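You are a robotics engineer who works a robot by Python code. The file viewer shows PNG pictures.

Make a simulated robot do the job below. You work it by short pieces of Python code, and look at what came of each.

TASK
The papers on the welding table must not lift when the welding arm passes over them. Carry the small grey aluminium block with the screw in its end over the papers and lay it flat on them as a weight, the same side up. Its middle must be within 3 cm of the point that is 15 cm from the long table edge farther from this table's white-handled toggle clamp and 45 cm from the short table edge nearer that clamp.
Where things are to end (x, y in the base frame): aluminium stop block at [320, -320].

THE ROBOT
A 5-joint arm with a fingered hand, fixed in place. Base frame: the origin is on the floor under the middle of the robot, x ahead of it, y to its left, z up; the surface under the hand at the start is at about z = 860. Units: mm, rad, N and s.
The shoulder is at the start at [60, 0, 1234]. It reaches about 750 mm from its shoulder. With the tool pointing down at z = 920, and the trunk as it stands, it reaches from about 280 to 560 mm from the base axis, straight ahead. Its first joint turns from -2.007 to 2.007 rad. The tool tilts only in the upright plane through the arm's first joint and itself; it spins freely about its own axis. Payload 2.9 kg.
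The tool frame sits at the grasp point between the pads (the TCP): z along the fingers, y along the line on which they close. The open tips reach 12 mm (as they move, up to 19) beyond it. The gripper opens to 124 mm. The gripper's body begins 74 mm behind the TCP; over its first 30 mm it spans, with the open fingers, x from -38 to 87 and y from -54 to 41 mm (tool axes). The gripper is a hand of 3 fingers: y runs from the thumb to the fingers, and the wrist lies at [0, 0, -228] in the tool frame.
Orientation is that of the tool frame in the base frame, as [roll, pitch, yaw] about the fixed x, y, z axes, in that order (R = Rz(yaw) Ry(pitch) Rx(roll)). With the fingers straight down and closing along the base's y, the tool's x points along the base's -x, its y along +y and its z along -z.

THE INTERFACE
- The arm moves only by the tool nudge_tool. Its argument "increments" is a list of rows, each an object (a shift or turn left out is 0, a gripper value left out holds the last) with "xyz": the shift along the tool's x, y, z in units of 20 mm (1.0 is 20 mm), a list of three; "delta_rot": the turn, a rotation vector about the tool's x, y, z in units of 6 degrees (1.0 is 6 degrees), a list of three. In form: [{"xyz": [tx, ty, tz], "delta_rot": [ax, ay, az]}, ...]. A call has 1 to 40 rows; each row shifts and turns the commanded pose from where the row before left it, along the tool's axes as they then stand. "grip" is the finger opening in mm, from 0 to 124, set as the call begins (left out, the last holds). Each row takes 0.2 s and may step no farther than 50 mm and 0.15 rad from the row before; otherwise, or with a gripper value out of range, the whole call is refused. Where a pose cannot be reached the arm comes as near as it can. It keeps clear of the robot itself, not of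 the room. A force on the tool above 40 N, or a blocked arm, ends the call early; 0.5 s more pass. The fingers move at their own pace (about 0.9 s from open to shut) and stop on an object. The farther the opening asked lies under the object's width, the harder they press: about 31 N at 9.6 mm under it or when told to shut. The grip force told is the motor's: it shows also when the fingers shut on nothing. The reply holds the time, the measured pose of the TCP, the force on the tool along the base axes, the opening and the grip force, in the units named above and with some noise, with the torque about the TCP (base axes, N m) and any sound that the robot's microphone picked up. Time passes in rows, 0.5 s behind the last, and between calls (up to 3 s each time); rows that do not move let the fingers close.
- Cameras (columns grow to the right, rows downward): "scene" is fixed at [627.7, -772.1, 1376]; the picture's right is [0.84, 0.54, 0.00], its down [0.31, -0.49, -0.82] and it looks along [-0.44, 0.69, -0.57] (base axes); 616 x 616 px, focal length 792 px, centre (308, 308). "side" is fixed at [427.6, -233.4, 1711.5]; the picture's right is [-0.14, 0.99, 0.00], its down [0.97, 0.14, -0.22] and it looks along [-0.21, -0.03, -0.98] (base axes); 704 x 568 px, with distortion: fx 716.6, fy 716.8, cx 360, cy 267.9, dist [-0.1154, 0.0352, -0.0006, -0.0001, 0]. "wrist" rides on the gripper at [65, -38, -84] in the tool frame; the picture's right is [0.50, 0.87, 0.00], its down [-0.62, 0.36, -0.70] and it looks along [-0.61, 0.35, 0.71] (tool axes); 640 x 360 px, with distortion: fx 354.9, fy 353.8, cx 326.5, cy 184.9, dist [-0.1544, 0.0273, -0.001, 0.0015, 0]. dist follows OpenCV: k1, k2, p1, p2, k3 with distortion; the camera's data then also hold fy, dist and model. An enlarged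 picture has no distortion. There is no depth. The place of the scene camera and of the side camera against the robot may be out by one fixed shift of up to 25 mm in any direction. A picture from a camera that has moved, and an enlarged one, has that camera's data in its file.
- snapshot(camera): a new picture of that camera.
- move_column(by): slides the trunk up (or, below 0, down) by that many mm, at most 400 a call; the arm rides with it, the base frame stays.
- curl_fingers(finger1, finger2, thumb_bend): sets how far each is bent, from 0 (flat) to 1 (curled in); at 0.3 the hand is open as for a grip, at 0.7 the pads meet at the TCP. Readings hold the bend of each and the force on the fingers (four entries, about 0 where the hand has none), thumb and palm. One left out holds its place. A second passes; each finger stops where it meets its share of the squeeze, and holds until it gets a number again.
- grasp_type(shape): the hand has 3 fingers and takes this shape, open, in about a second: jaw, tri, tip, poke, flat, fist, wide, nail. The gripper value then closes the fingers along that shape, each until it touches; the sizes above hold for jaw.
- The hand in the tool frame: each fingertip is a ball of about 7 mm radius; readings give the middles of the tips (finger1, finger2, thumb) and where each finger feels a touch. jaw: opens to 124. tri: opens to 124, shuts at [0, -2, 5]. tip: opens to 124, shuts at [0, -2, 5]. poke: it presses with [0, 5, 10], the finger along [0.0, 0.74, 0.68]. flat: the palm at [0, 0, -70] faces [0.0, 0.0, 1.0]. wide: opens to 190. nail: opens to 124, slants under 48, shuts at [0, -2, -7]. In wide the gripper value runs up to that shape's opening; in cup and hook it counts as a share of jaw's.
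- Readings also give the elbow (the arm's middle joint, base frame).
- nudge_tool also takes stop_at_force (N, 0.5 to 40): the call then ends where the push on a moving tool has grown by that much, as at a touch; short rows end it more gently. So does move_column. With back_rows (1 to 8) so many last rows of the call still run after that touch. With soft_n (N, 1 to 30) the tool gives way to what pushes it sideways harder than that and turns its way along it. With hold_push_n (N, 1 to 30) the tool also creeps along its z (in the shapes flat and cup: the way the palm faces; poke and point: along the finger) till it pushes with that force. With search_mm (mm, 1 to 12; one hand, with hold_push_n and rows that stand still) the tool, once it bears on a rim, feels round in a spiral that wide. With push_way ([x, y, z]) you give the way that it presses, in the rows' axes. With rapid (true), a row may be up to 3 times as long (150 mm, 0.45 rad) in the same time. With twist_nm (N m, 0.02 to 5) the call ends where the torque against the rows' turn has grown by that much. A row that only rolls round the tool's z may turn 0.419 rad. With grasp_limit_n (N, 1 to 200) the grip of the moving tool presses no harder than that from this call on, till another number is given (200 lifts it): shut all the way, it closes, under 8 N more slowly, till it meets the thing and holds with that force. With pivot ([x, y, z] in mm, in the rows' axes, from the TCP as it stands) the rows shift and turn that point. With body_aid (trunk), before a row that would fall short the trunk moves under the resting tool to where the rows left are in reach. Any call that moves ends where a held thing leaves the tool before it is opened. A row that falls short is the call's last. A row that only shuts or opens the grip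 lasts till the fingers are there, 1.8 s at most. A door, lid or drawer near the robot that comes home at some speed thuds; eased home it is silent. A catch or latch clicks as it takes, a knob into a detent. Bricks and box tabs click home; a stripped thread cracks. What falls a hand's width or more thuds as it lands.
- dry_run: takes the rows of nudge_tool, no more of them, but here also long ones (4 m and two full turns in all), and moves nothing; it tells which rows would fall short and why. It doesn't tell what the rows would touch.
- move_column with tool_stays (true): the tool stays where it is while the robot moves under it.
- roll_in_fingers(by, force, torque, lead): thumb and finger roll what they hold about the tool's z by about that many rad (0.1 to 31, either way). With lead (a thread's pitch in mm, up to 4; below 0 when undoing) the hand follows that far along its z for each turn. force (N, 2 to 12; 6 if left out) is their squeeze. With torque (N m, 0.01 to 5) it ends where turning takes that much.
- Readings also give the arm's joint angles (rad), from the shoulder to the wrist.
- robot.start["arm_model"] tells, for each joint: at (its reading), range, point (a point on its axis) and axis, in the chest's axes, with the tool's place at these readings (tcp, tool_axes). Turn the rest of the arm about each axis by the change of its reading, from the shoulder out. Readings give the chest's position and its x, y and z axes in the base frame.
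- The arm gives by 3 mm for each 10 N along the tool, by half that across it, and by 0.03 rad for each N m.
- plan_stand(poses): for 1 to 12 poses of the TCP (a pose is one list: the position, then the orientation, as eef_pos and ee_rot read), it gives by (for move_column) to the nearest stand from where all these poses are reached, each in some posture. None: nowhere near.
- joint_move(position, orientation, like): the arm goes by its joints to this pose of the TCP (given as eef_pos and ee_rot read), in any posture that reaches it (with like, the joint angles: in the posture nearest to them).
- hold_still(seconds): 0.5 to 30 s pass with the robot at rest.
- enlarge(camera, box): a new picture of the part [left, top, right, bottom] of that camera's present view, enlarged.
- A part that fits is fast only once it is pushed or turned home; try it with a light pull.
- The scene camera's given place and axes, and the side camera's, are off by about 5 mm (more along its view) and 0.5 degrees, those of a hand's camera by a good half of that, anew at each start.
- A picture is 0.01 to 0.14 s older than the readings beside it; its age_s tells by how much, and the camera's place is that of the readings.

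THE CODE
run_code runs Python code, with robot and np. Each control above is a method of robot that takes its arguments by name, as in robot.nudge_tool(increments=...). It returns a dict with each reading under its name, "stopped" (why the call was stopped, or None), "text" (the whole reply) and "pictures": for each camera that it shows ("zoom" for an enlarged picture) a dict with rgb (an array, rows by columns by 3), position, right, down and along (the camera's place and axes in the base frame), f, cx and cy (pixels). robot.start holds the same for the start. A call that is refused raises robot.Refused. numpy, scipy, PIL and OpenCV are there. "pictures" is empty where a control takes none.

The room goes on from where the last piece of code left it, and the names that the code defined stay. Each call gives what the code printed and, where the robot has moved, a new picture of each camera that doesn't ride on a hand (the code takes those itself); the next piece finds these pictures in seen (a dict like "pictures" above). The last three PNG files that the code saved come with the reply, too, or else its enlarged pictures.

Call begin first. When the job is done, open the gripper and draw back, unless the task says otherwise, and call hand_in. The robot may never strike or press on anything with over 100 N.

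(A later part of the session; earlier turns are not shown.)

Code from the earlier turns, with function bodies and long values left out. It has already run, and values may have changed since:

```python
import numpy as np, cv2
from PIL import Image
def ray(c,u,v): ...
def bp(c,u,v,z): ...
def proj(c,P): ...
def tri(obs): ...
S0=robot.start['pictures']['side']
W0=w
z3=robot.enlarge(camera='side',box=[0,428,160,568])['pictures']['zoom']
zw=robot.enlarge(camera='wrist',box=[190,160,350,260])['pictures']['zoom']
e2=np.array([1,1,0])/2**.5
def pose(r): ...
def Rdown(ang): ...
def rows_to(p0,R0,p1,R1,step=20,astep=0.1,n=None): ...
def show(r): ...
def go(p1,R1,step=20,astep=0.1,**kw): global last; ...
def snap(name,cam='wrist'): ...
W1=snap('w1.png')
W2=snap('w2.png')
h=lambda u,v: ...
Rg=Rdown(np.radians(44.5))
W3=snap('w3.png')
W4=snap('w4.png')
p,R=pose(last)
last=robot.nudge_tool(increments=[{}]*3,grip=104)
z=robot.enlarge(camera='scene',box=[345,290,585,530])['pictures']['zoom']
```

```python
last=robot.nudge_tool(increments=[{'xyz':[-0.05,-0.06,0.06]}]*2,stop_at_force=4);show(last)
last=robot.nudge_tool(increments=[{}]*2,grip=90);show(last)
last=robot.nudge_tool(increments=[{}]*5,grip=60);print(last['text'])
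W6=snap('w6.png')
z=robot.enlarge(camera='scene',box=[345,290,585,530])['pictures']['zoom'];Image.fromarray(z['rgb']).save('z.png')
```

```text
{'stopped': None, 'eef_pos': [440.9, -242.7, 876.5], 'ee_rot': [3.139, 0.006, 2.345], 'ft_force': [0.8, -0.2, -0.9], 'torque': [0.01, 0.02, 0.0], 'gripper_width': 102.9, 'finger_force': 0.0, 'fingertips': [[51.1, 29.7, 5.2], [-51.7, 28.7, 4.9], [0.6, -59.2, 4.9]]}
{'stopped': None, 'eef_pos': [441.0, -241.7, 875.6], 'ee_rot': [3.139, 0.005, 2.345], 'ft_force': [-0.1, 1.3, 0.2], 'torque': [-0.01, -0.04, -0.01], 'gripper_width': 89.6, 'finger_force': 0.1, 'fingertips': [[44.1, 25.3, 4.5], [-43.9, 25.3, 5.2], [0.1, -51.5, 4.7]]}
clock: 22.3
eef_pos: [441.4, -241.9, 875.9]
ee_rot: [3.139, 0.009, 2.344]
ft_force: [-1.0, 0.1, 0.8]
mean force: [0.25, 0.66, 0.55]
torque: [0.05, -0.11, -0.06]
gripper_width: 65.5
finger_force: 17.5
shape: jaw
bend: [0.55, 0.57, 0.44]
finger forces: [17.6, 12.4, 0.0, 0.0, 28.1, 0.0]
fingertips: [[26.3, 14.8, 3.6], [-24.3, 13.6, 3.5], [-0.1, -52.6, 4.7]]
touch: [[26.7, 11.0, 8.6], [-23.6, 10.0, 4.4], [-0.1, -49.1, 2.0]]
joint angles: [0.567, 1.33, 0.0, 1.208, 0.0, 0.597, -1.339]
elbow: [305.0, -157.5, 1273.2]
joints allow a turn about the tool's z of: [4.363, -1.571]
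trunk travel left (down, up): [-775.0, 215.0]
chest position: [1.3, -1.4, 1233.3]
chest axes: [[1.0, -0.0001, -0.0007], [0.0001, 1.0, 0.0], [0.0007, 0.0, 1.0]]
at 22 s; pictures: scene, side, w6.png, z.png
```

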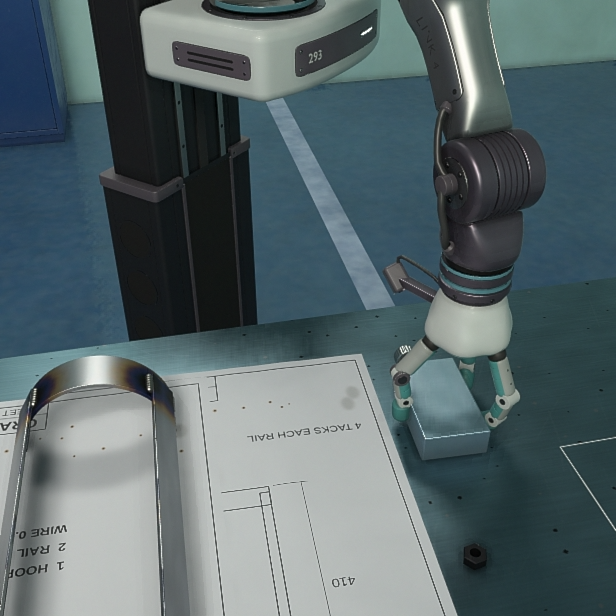

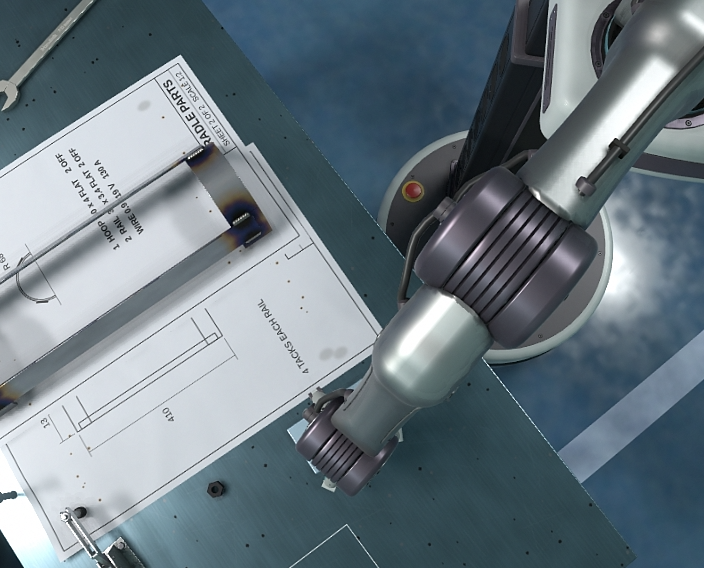

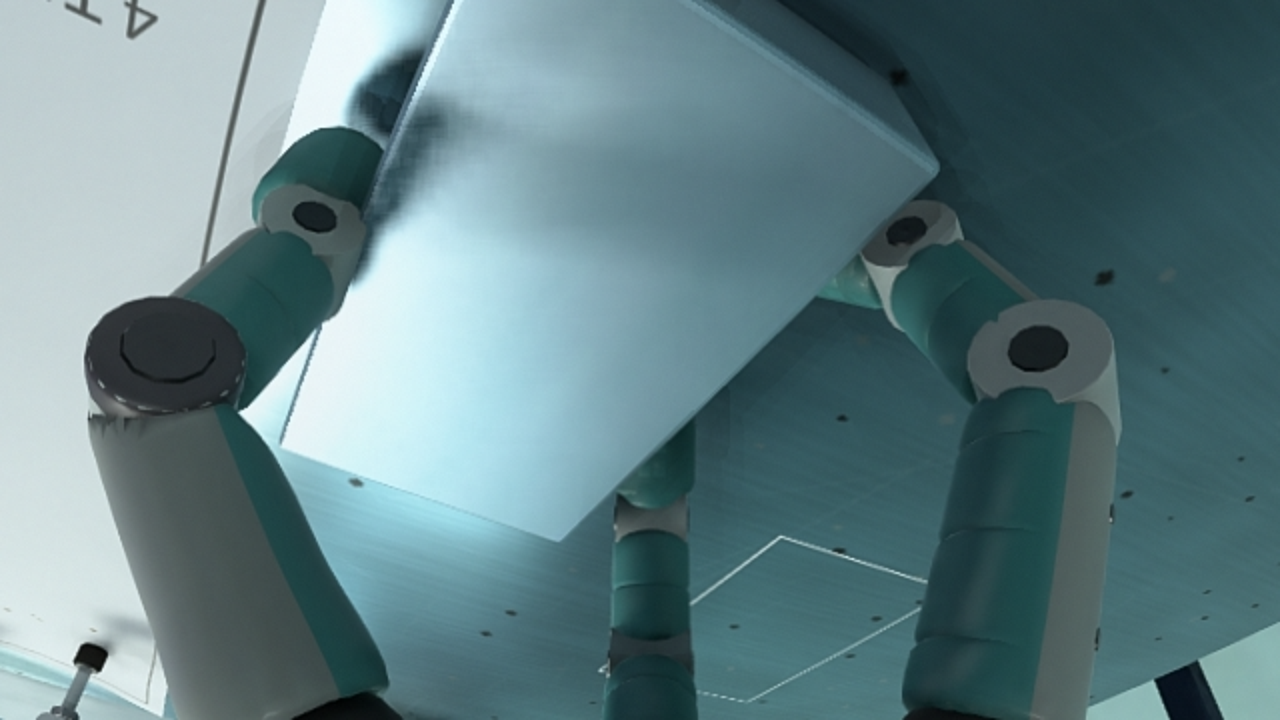

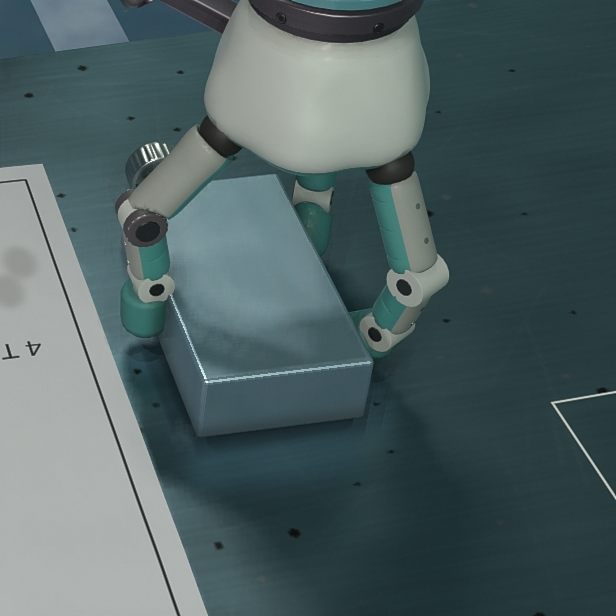

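```python
pg,Rg0=pose(last)
last=robot.nudge_tool(increments=[{'xyz':[0,0,-0.15]}]*4+[{}]*4);print(last['text'])
W7=snap('w7.png')
z=robot.enlarge(camera='scene',box=[345,290,585,530])['pictures']['zoom'];Image.fromarray(z['rgb']).save('z.png')
```

```text
clock: 24.4
eef_pos: [441.9, -241.6, 887.3]
ee_rot: [3.141, 0.006, 2.346]
ft_force: [0.8, -0.4, -4.7]
mean force: [-0.2, -0.12, -4.41]
torque: [0.06, -0.06, -0.02]
gripper_width: 65.7
finger_force: 18.3
shape: jaw
bend: [0.55, 0.57, 0.44]
finger forces: [16.8, 12.1, 0.0, 0.0, 27.0, 0.1]
fingertips: [[26.3, 14.8, 3.6], [-24.3, 13.6, 3.5], [0.3, -52.1, 5.1]]
touch: [[26.8, 11.9, 8.1], [-24.6, 9.4, 2.7], [0.3, -49.2, 2.2]]
joint angles: [0.565, 1.293, 0.0, 1.239, 0.0, 0.6, -1.34]
elbow: [305.1, -157.9, 1282.1]
joints allow a turn about the tool's z of: [4.363, -1.571]
trunk travel left (down, up): [-775.0, 215.0]
chest position: [1.2, 0.1, 1232.6]
chest axes: [[1.0, 0.0, -0.0013], [0.0, 1.0, 0.0003], [0.0013, -0.0003, 1.0]]
at 24 s; pictures: scene, side, w7.png, z.png
```

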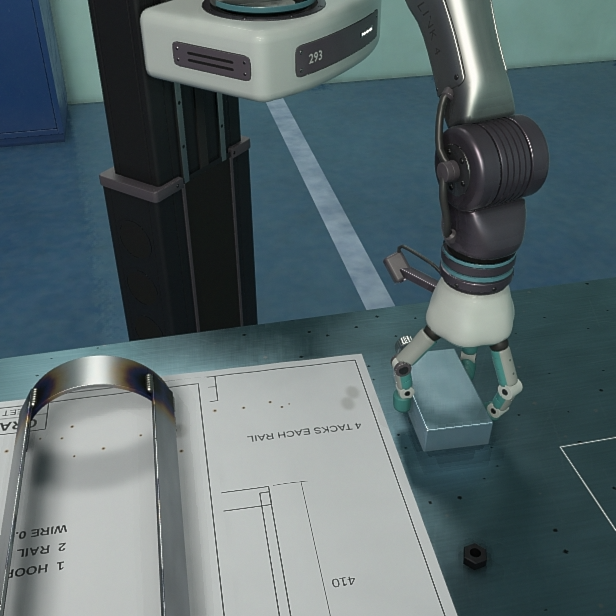

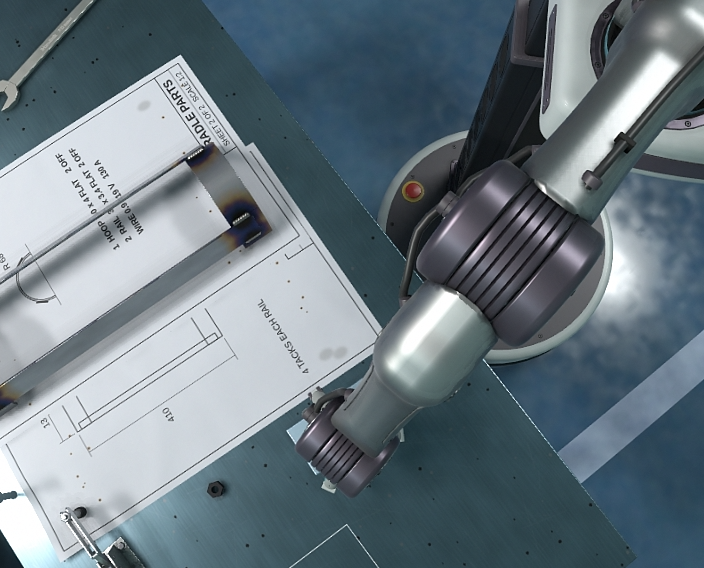

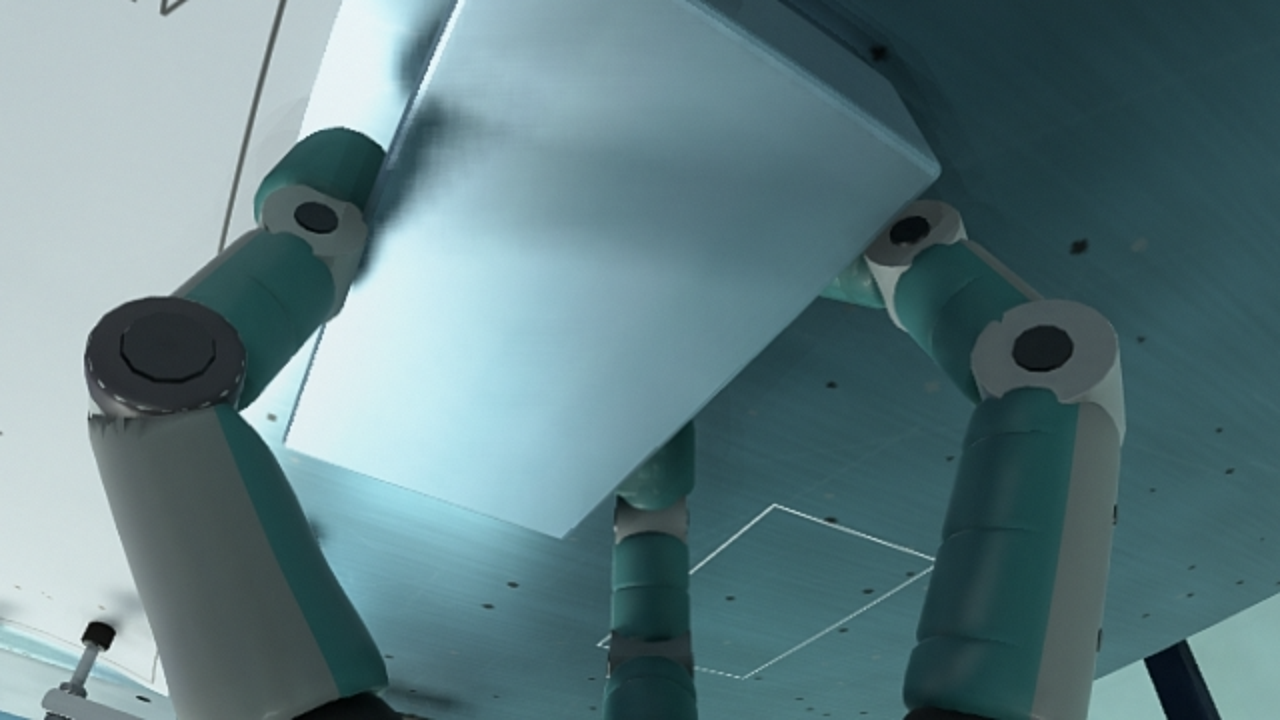

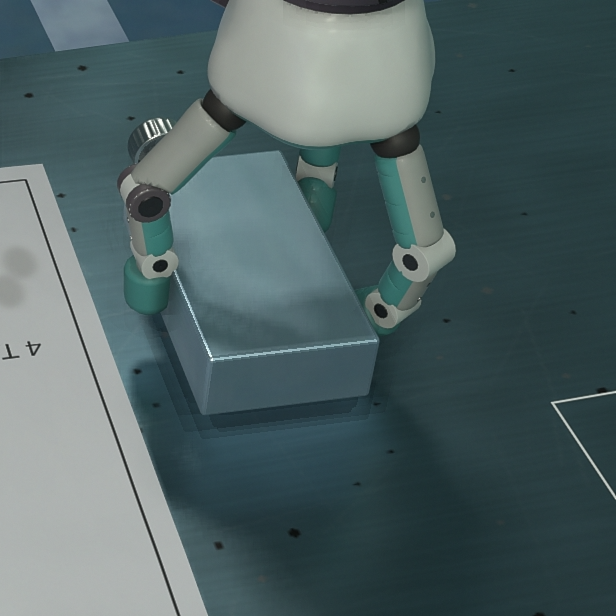

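```python
go([441.5,-241.6,922],Rg0,step=7)
tgt=np.array([320.5,-320.5,0])+19.5*e2
go([tgt[0],tgt[1],922],Rg0,step=9)
last=robot.hold_still(seconds=0.6);print(last['text'])
W8=snap('w8.png')
z=robot.enlarge(camera='scene',box=[170,270,410,510])['pictures']['zoom'];Image.fromarray(z['rgb']).save('z.png')
```

```text
{'stopped': None, 'eef_pos': [442.1, -242.0, 921.4], 'ee_rot': [3.141, 0.006, 2.346], 'ft_force': [0.0, -0.5, -4.8], 'torque': [0.08, -0.06, 0.0], 'gripper_width': 65.8, 'finger_force': 18.5, 'fingertips': [[26.3, 14.8, 3.6], [-24.3, 13.6, 3.5], [0.3, -52.1, 5.1]]}
{'stopped': None, 'eef_pos': [331.9, -306.0, 920.9], 'ee_rot': [3.141, 0.016, 2.345], 'ft_force': [-0.7, -0.5, -4.5], 'torque': [0.07, -0.08, -0.01], 'gripper_width': 66.0, 'finger_force': 19.0, 'fingertips': [[26.3, 14.8, 3.6], [-25.5, 13.7, 2.6], [0.3, -52.1, 5.1]]}
clock: 30.6
eef_pos: [331.9, -306.1, 921.0]
ee_rot: [3.141, 0.014, 2.345]
ft_force: [-0.4, 0.2, -4.9]
mean force: [0.07, -0.37, -4.65]
torque: [0.03, -0.07, -0.05]
gripper_width: 65.9
finger_force: 18.6
shape: jaw
bend: [0.55, 0.57, 0.44]
finger forces: [17.9, 11.3, 0.0, 0.0, 27.3, 0.0]
fingertips: [[26.3, 14.8, 3.6], [-25.5, 13.7, 2.6], [0.3, -52.1, 5.1]]
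touch: [[27.3, 11.7, 7.7], [-24.9, 9.8, 3.2], [-0.3, -49.0, 1.3]]
joint angles: [0.843, 1.1, 0.0, 1.587, 0.0, 0.44, -1.618]
elbow: [243.1, -207.8, 1338.5]
trunk travel left (down, up): [-775.0, 215.0]
chest position: [0.6, -0.5, 1233.6]
chest axes: [[1.0, 0.0, -0.0008], [0.0, 1.0, 0.0007], [0.0008, -0.0007, 1.0]]
at 31 s; pictures: scene, side, w8.png, z.png
```

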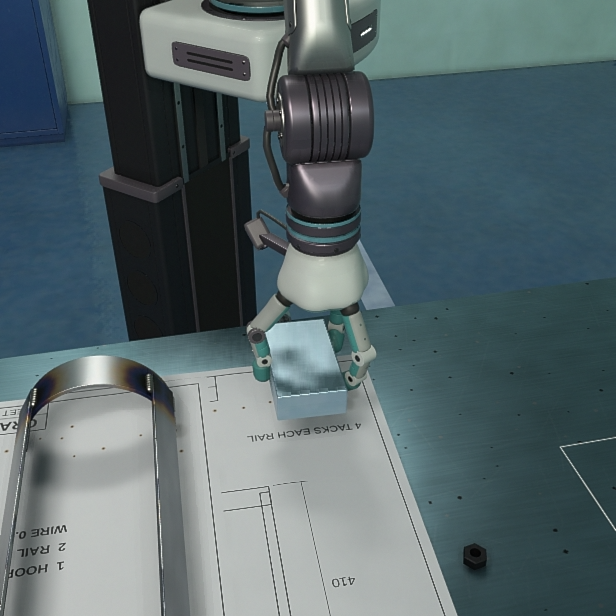

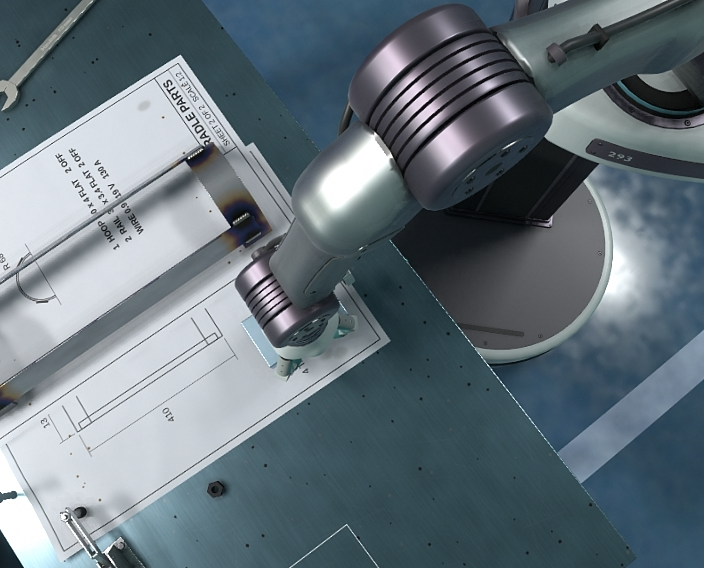

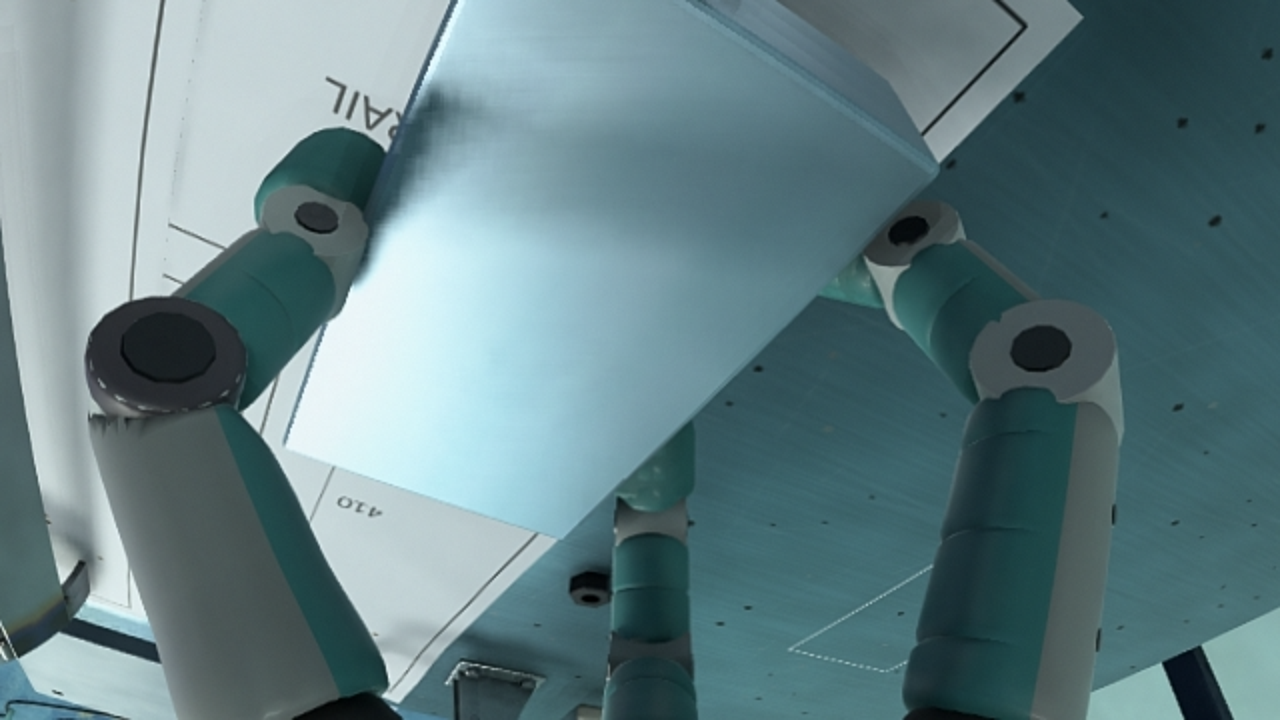

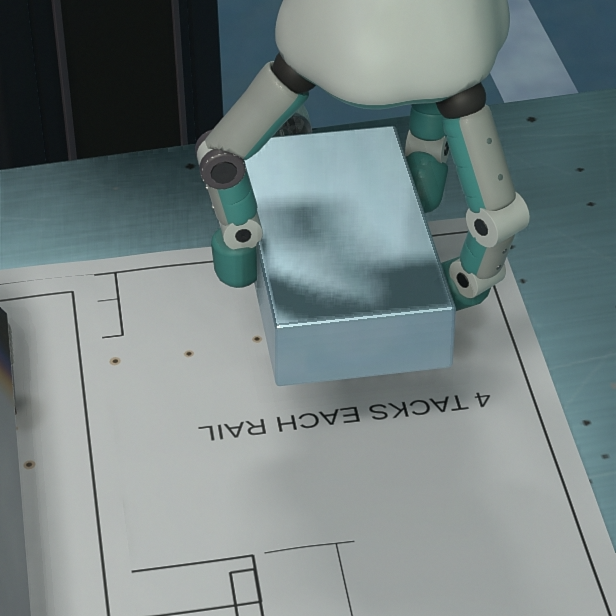

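```python
go([tgt[0],tgt[1],886],Rg0,step=6,stop_at_force=6)
last=robot.nudge_tool(increments=[{'xyz':[0,0,0.04]}]*18,stop_at_force=4);print(last['text'])
last=robot.hold_still(seconds=0.8);print(last['text'])
W9=snap('w9.png')
z=robot.enlarge(camera='scene',box=[170,270,410,510])['pictures']['zoom'];Image.fromarray(z['rgb']).save('z.png')
```

```text
{'stopped': None, 'eef_pos': [336.7, -307.0, 888.3], 'ee_rot': [-3.141, 0.007, 2.347], 'ft_force': [0.6, 0.4, -4.9], 'torque': [0.05, -0.1, 0.0], 'gripper_width': 65.8, 'finger_force': 19.0, 'fingertips': [[26.3, 14.8, 3.6], [-25.5, 13.7, 2.6], [0.3, -52.1, 5.1]]}
clock: 36.1
eef_pos: [336.3, -306.5, 876.0]
ee_rot: [-3.141, 0.007, 2.347]
ft_force: [-0.9, -0.1, -3.4]
torque: [0.01, -0.11, 0.01]
gripper_width: 65.8
finger_force: 19.4
shape: jaw
bend: [0.55, 0.56, 0.44]
finger forces: [18.7, 10.1, 0.0, 0.0, 27.2, 0.0]
fingertips: [[26.3, 14.8, 3.6], [-25.5, 13.7, 2.6], [0.3, -52.1, 5.1]]
touch: [[26.3, 11.6, 8.2], [-25.2, 10.5, 2.8], [-0.5, -49.5, 2.2]]
joint angles: [0.838, 1.237, 0.0, 1.484, 0.0, 0.414, -1.613]
elbow: [253.5, -215.0, 1299.3]
joints allow a turn about the tool's z of: [4.538, -1.396]
trunk travel left (down, up): [-775.0, 215.0]
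chest position: [0.7, -0.5, 1233.5]
chest axes: [[1.0, 0.0, -0.0008], [0.0, 1.0, 0.0007], [0.0008, -0.0007, 1.0]]
stopped in row 16: the force on the tool changed by as much as was asked; the commanded pose now lies on the row's line, as far along as the tool got
clock: 36.9
eef_pos: [335.1, -306.5, 877.1]
ee_rot: [-3.141, 0.007, 2.347]
ft_force: [0.0, 0.1, -4.3]
mean force: [-0.17, -0.24, -3.99]
torque: [0.07, -0.14, 0.01]
gripper_width: 65.8
finger_force: 18.6
shape: jaw
bend: [0.55, 0.56, 0.44]
finger forces: [18.5, 10.5, 0.0, 0.0, 27.3, 0.0]
fingertips: [[26.3, 14.8, 3.6], [-25.5, 13.7, 2.6], [0.3, -52.1, 5.1]]
touch: [[26.7, 12.2, 7.6], [-24.4, 9.9, 3.2], [0.0, -49.0, 1.3]]
joint angles: [0.84, 1.237, 0.0, 1.485, 0.0, 0.412, -1.614]
elbow: [254.7, -216.0, 1299.6]
trunk travel left (down, up): [-775.0, 215.0]
chest position: [0.7, -0.5, 1233.6]
chest axes: [[1.0, 0.0, -0.0008], [0.0, 1.0, 0.0007], [0.0008, -0.0007, 1.0]]
at 37 s; pictures: scene, side, w9.png, z.png
```

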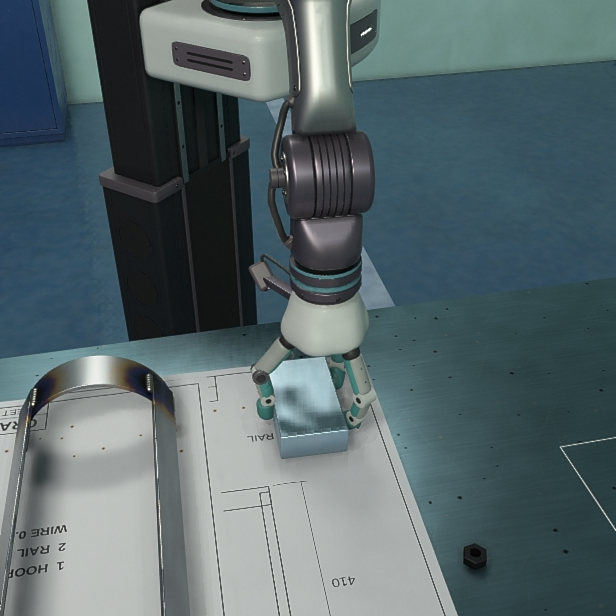

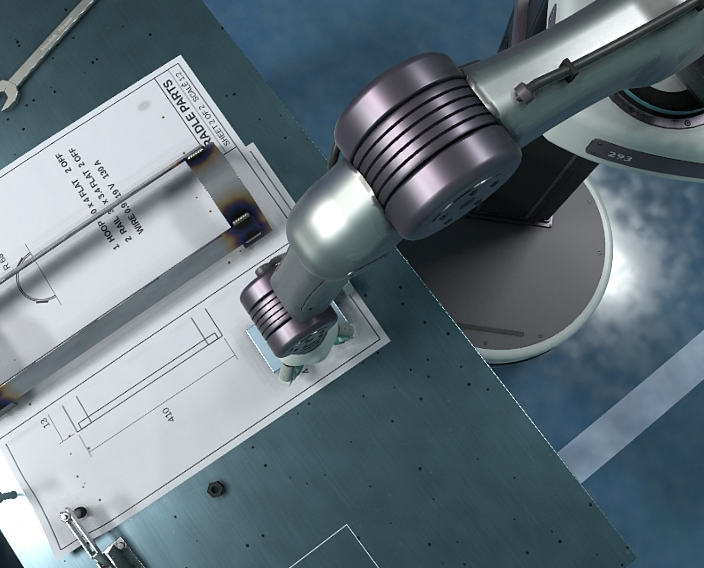

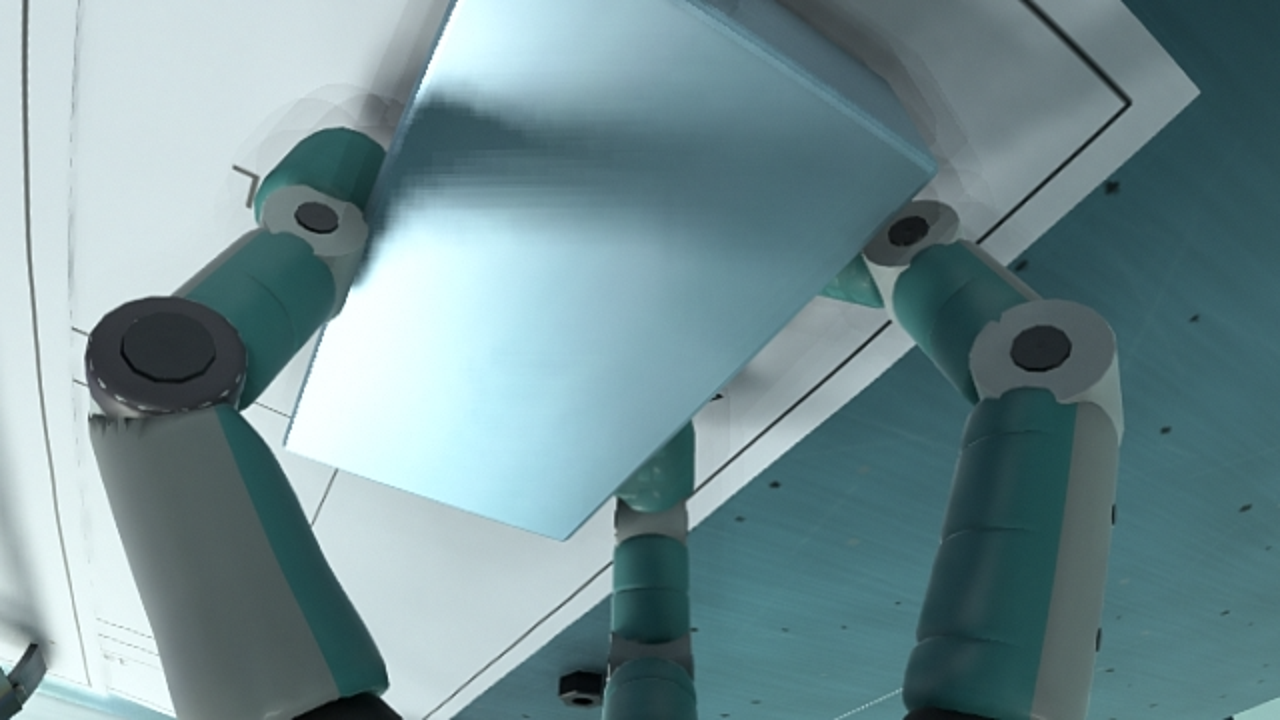

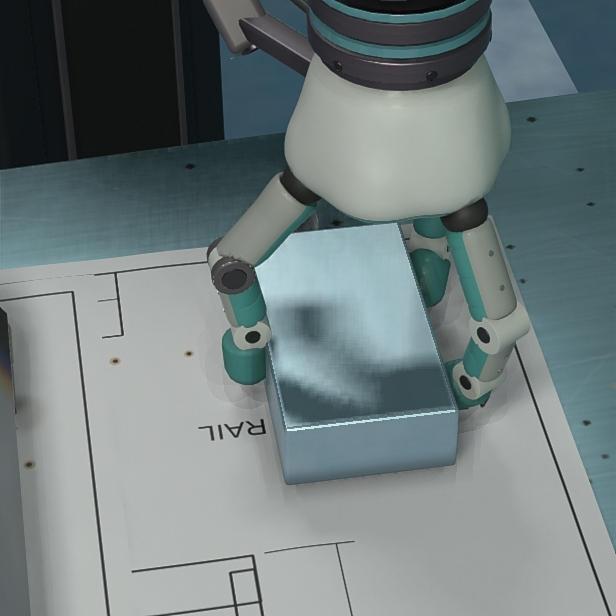

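```python
for i in range(4):
    last=robot.nudge_tool(increments=[{'xyz':[0,0,0.035]}]+[{}]*3)
    print(last['eef_pos'],last['mean force'])
    if last['mean force'][2]>-1.0: break
if last['mean force'][2]>-1.5:
    for g in (72,90,112):
        last=robot.nudge_tool(increments=[{}]*3,grip=g);show(last)
W10=snap('w10.png')
z=robot.enlarge(camera='scene',box=[170,270,410,510])['pictures']['zoom'];Image.fromarray(z['rgb']).save('z.png')
```

```text
[334.0, -307.4, 878.0] [0.16, -0.11, -2.59]
[334.0, -307.4, 878.0] [0.36, 0.06, -2.59]
[334.4, -307.6, 877.8] [-0.39, 0.2, -1.85]
[334.2, -307.2, 877.7] [-0.05, -1.0, 0.8]
{'stopped': None, 'eef_pos': [334.5, -307.0, 877.6], 'ee_rot': [-3.141, 0.007, 2.347], 'ft_force': [-0.8, 0.1, -0.8], 'torque': [0.01, -0.02, -0.01], 'gripper_width': 69.7, 'finger_force': 0.0, 'fingertips': [[29.3, 16.5, 3.9], [-26.8, 16.2, 1.9], [0.3, -56.2, 4.0]]}
{'stopped': None, 'eef_pos': [335.0, -307.1, 877.2], 'ee_rot': [-3.141, 0.007, 2.347], 'ft_force': [-0.3, -1.2, -0.9], 'torque': [0.01, 0.01, -0.02], 'gripper_width': 89.6, 'finger_force': 0.0, 'fingertips': [[45.1, 26.1, 4.9], [-45.5, 25.9, 4.9], [-0.1, -52.3, 5.7]]}
{'stopped': None, 'eef_pos': [335.1, -306.9, 877.4], 'ee_rot': [-3.141, 0.007, 2.347], 'ft_force': [0.5, -1.0, 0.7], 'torque': [-0.04, -0.01, 0.0], 'gripper_width': 111.8, 'finger_force': 0.1, 'fingertips': [[54.4, 31.8, 5.6], [-54.0, 31.3, 5.3], [0.1, -63.2, 5.1]]}
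at 47 s; pictures: scene, side, w10.png, z.png
```

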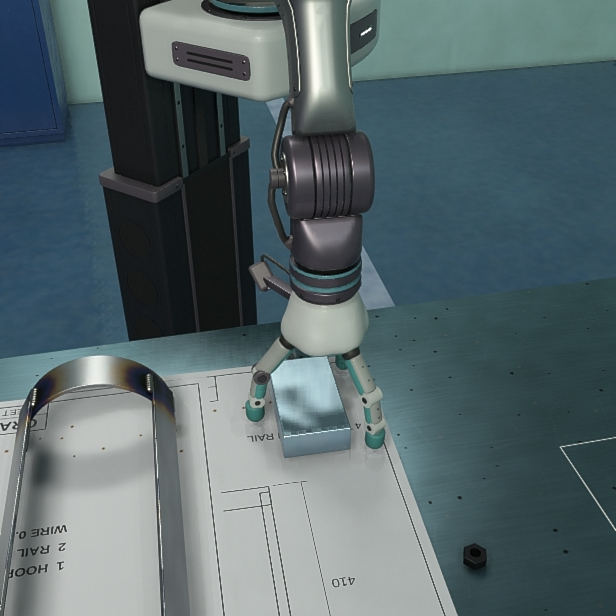

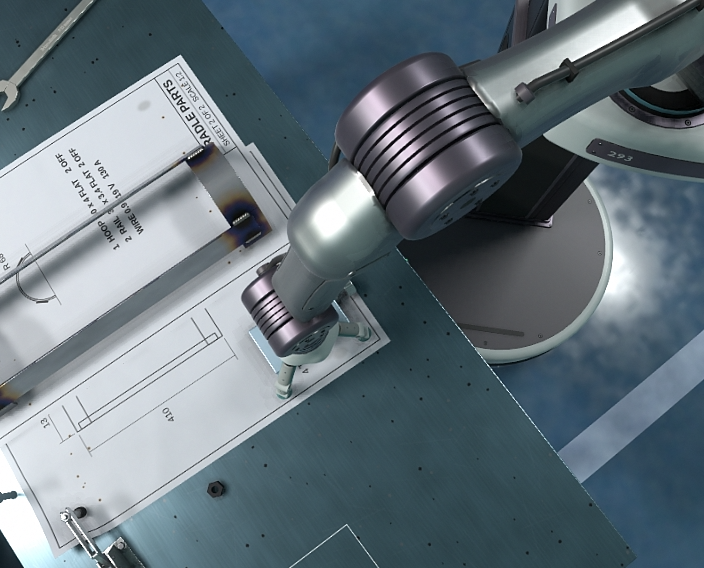

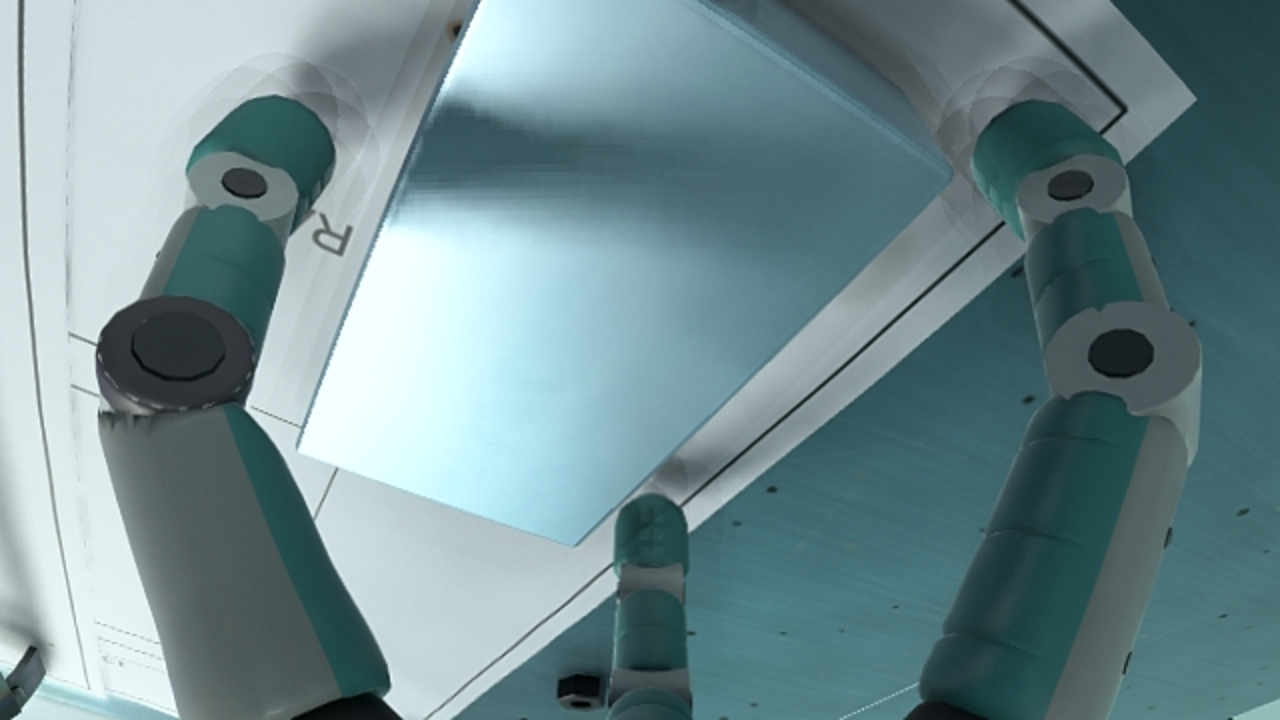

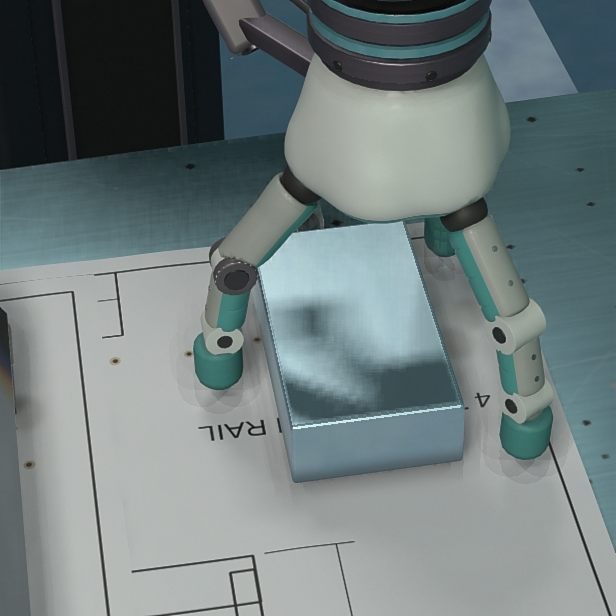

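```python
p,R=pose(last)
go([p[0],p[1],930],R,step=8,stop_at_force=5)
go([p[0],p[1],1070],R,step=18,grip=124)
go([167,-302,1070],Rdown(np.radians(90)),step=18)
W11=snap('w11.png')
zs=robot.enlarge(camera='side',box=[225,240,405,400])['pictures']['zoom'];Image.fromarray(zs['rgb']).save('zs.png')
zc=robot.enlarge(camera='scene',box=[220,310,400,490])['pictures']['zoom'];Image.fromarray(zc['rgb']).save('zc.png')
```

```text
{'stopped': None, 'eef_pos': [334.8, -307.0, 926.4], 'ee_rot': [-3.141, 0.007, 2.347], 'ft_force': [0.2, 0.1, -1.4], 'torque': [-0.02, 0.01, -0.01], 'gripper_width': 111.8, 'finger_force': 0.0, 'fingertips': [[54.4, 31.8, 5.6], [-54.0, 31.3, 5.3], [0.1, -63.2, 5.1]]}
{'stopped': None, 'eef_pos': [333.1, -306.4, 1070.6], 'ee_rot': [-3.141, 0.007, 2.347], 'ft_force': [0.0, 0.2, -0.3], 'torque': [0.01, 0.03, -0.02], 'gripper_width': 123.3, 'finger_force': 0.0, 'fingertips': [[59.1, 34.2, 5.2], [-60.2, 34.4, 5.6], [0.8, -69.3, 4.6]]}
{'stopped': None, 'eef_pos': [168.6, -303.4, 1068.2], 'ee_rot': [3.139, -0.001, 3.137], 'ft_force': [-0.3, -0.2, -0.5], 'torque': [0.01, 0.04, 0.01], 'gripper_width': 123.3, 'finger_force': 0.2, 'fingertips': [[59.1, 34.2, 5.2], [-60.2, 34.4, 5.6], [0.8, -69.3, 4.6]]}
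at 55 s; pictures: scene, side, w11.png, zs.png, zc.png
```

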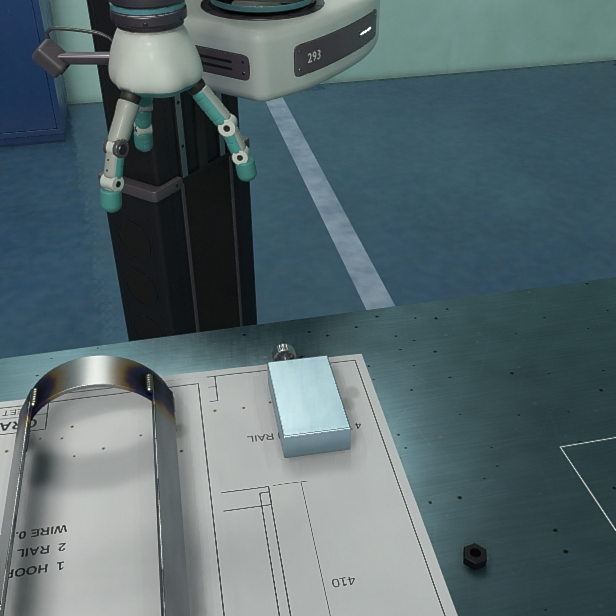

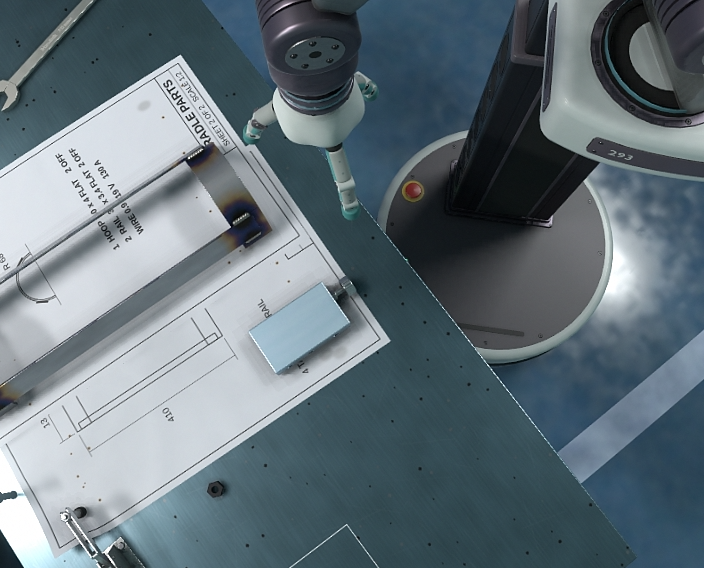

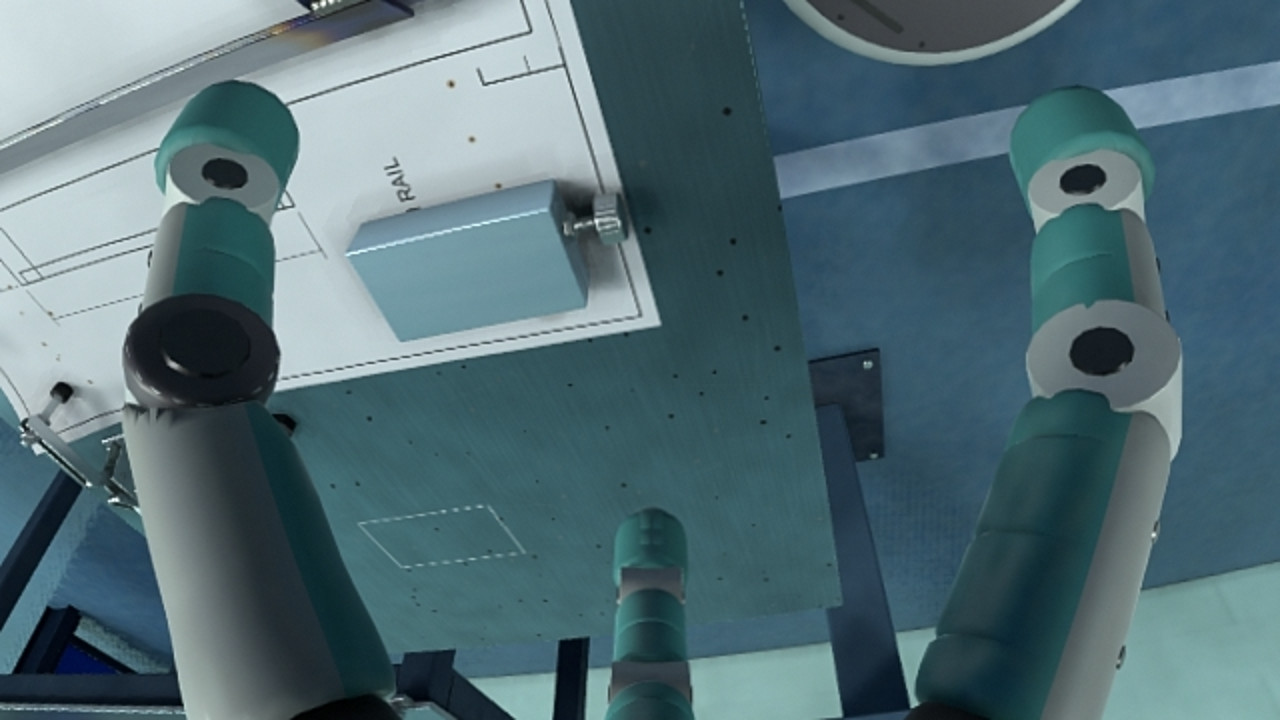

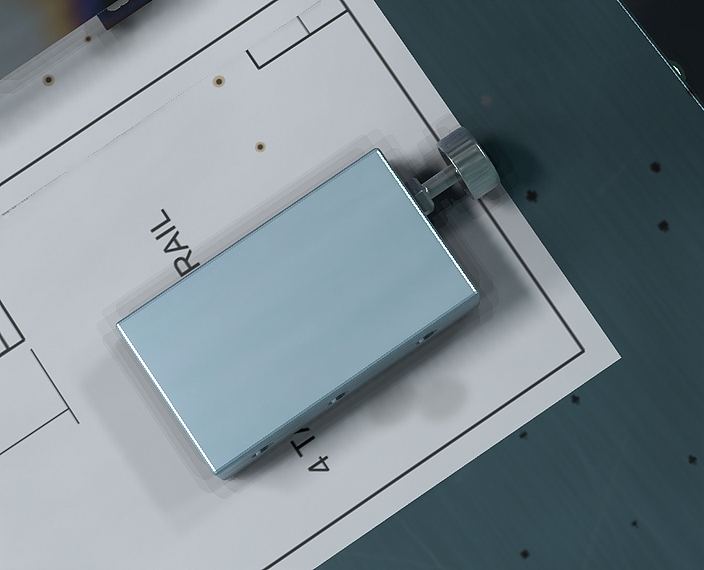

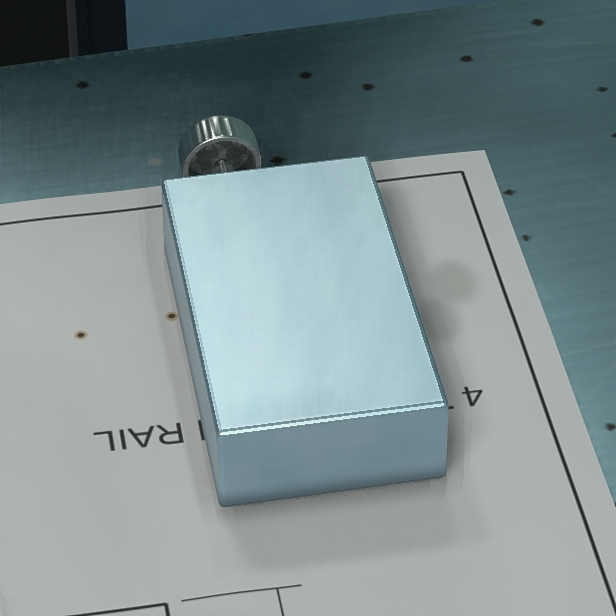

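```python
cw=np.mean([bp(W11,*h(*q),885) for q in [(346,254),(548,209),(587,306),(401,341)]],0)
cs=np.mean([bp(zs,*q,885) for q in [(378,148),(479,295),(216,474),(116,324)]],0)
print('wrist',cw,'side',cs)
def dist(P,a,b):
    d=(b-a)[:2]/np.linalg.norm((b-a)[:2]);v=(P-a)[:2];return abs(d[0]*v[1]-d[1]*v[0])
a,b,c_=bp(W11,*h(742,5),860),bp(W11,*h(842,606),860),bp(W11,*h(400,651),860)
print('wrist: long',dist(cw,a,b),'short',dist(cw,b,c_))
S1=seen['side']
Z=robot.enlarge(camera='side',box=[0,428,160,568])['pictures']['zoom']
Image.fromarray(np.hstack([z3['rgb'],Z['rgb']])).save('cmp.png')
d=np.abs(S1['rgb'].astype(int)-S0['rgb'].astype(int)).max(2)
Image.fromarray(np.clip(d*3,0,255).astype(np.uint8)).save('diff.png')
```

```text
wrist [ 324.053 -314.637  885.   ] side [ 327.174 -319.041  885.   ]
wrist: long 149.86319962945277 short 435.79912658106105
at 55 s; pictures: cmp.png, diff.png
```

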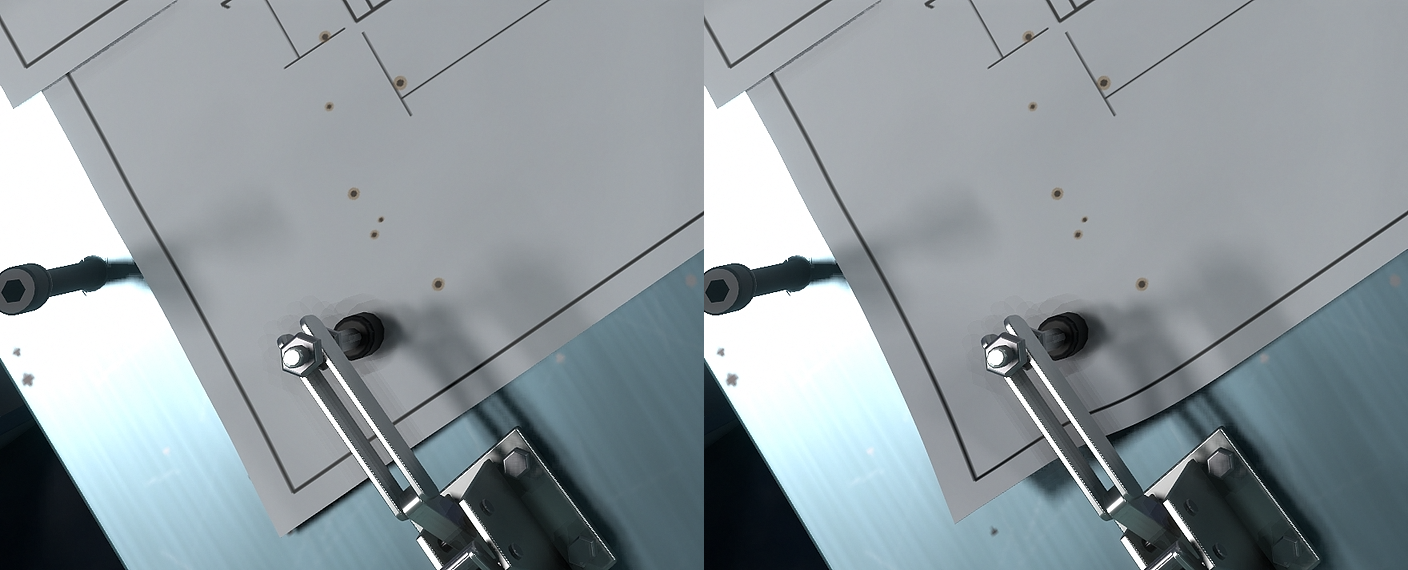

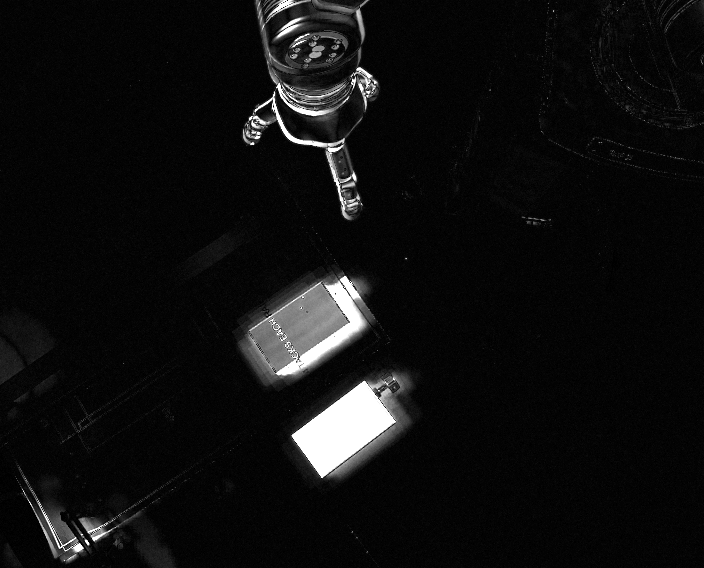

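```python
ims=[]
for i in range(3):
    robot.hold_still(seconds=2)
    ims.append(robot.enlarge(camera='side',box=[0,428,160,568])['pictures']['zoom']['rgb'][250:,150:550])
Image.fromarray(np.hstack(ims)).save('cmp.png')
a,b=bp(S0,365,210,860),bp(S0,636,562,860)
u=(b-a)/np.linalg.norm(b-a)
print('side: long',dist(cs,a,b),'short (from corner)',(b-cs)[:2]@u[:2])
```

```text
side: long 150.6944855023004 short (from corner) 449.62017295350404
at 61 s; pictures: scene, side, cmp.png
```

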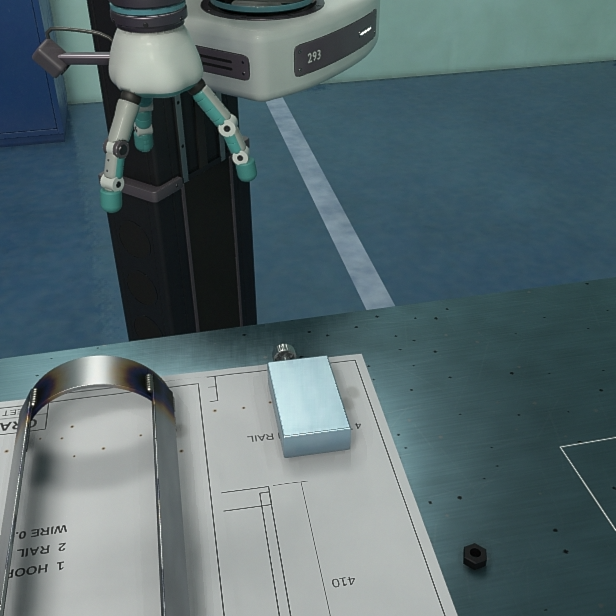

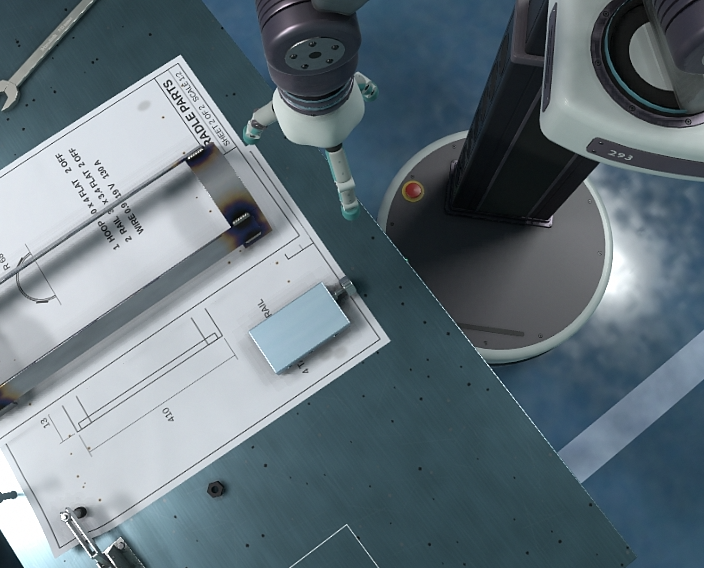

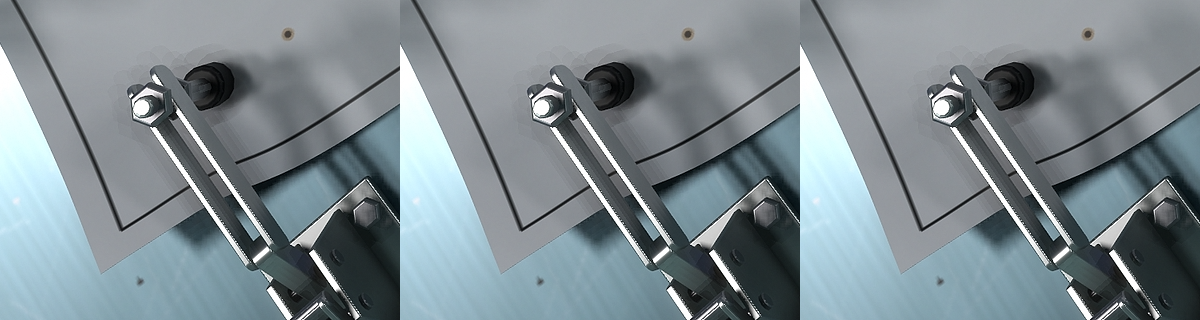

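Request:
hand_in()

```text
Handed in.
```

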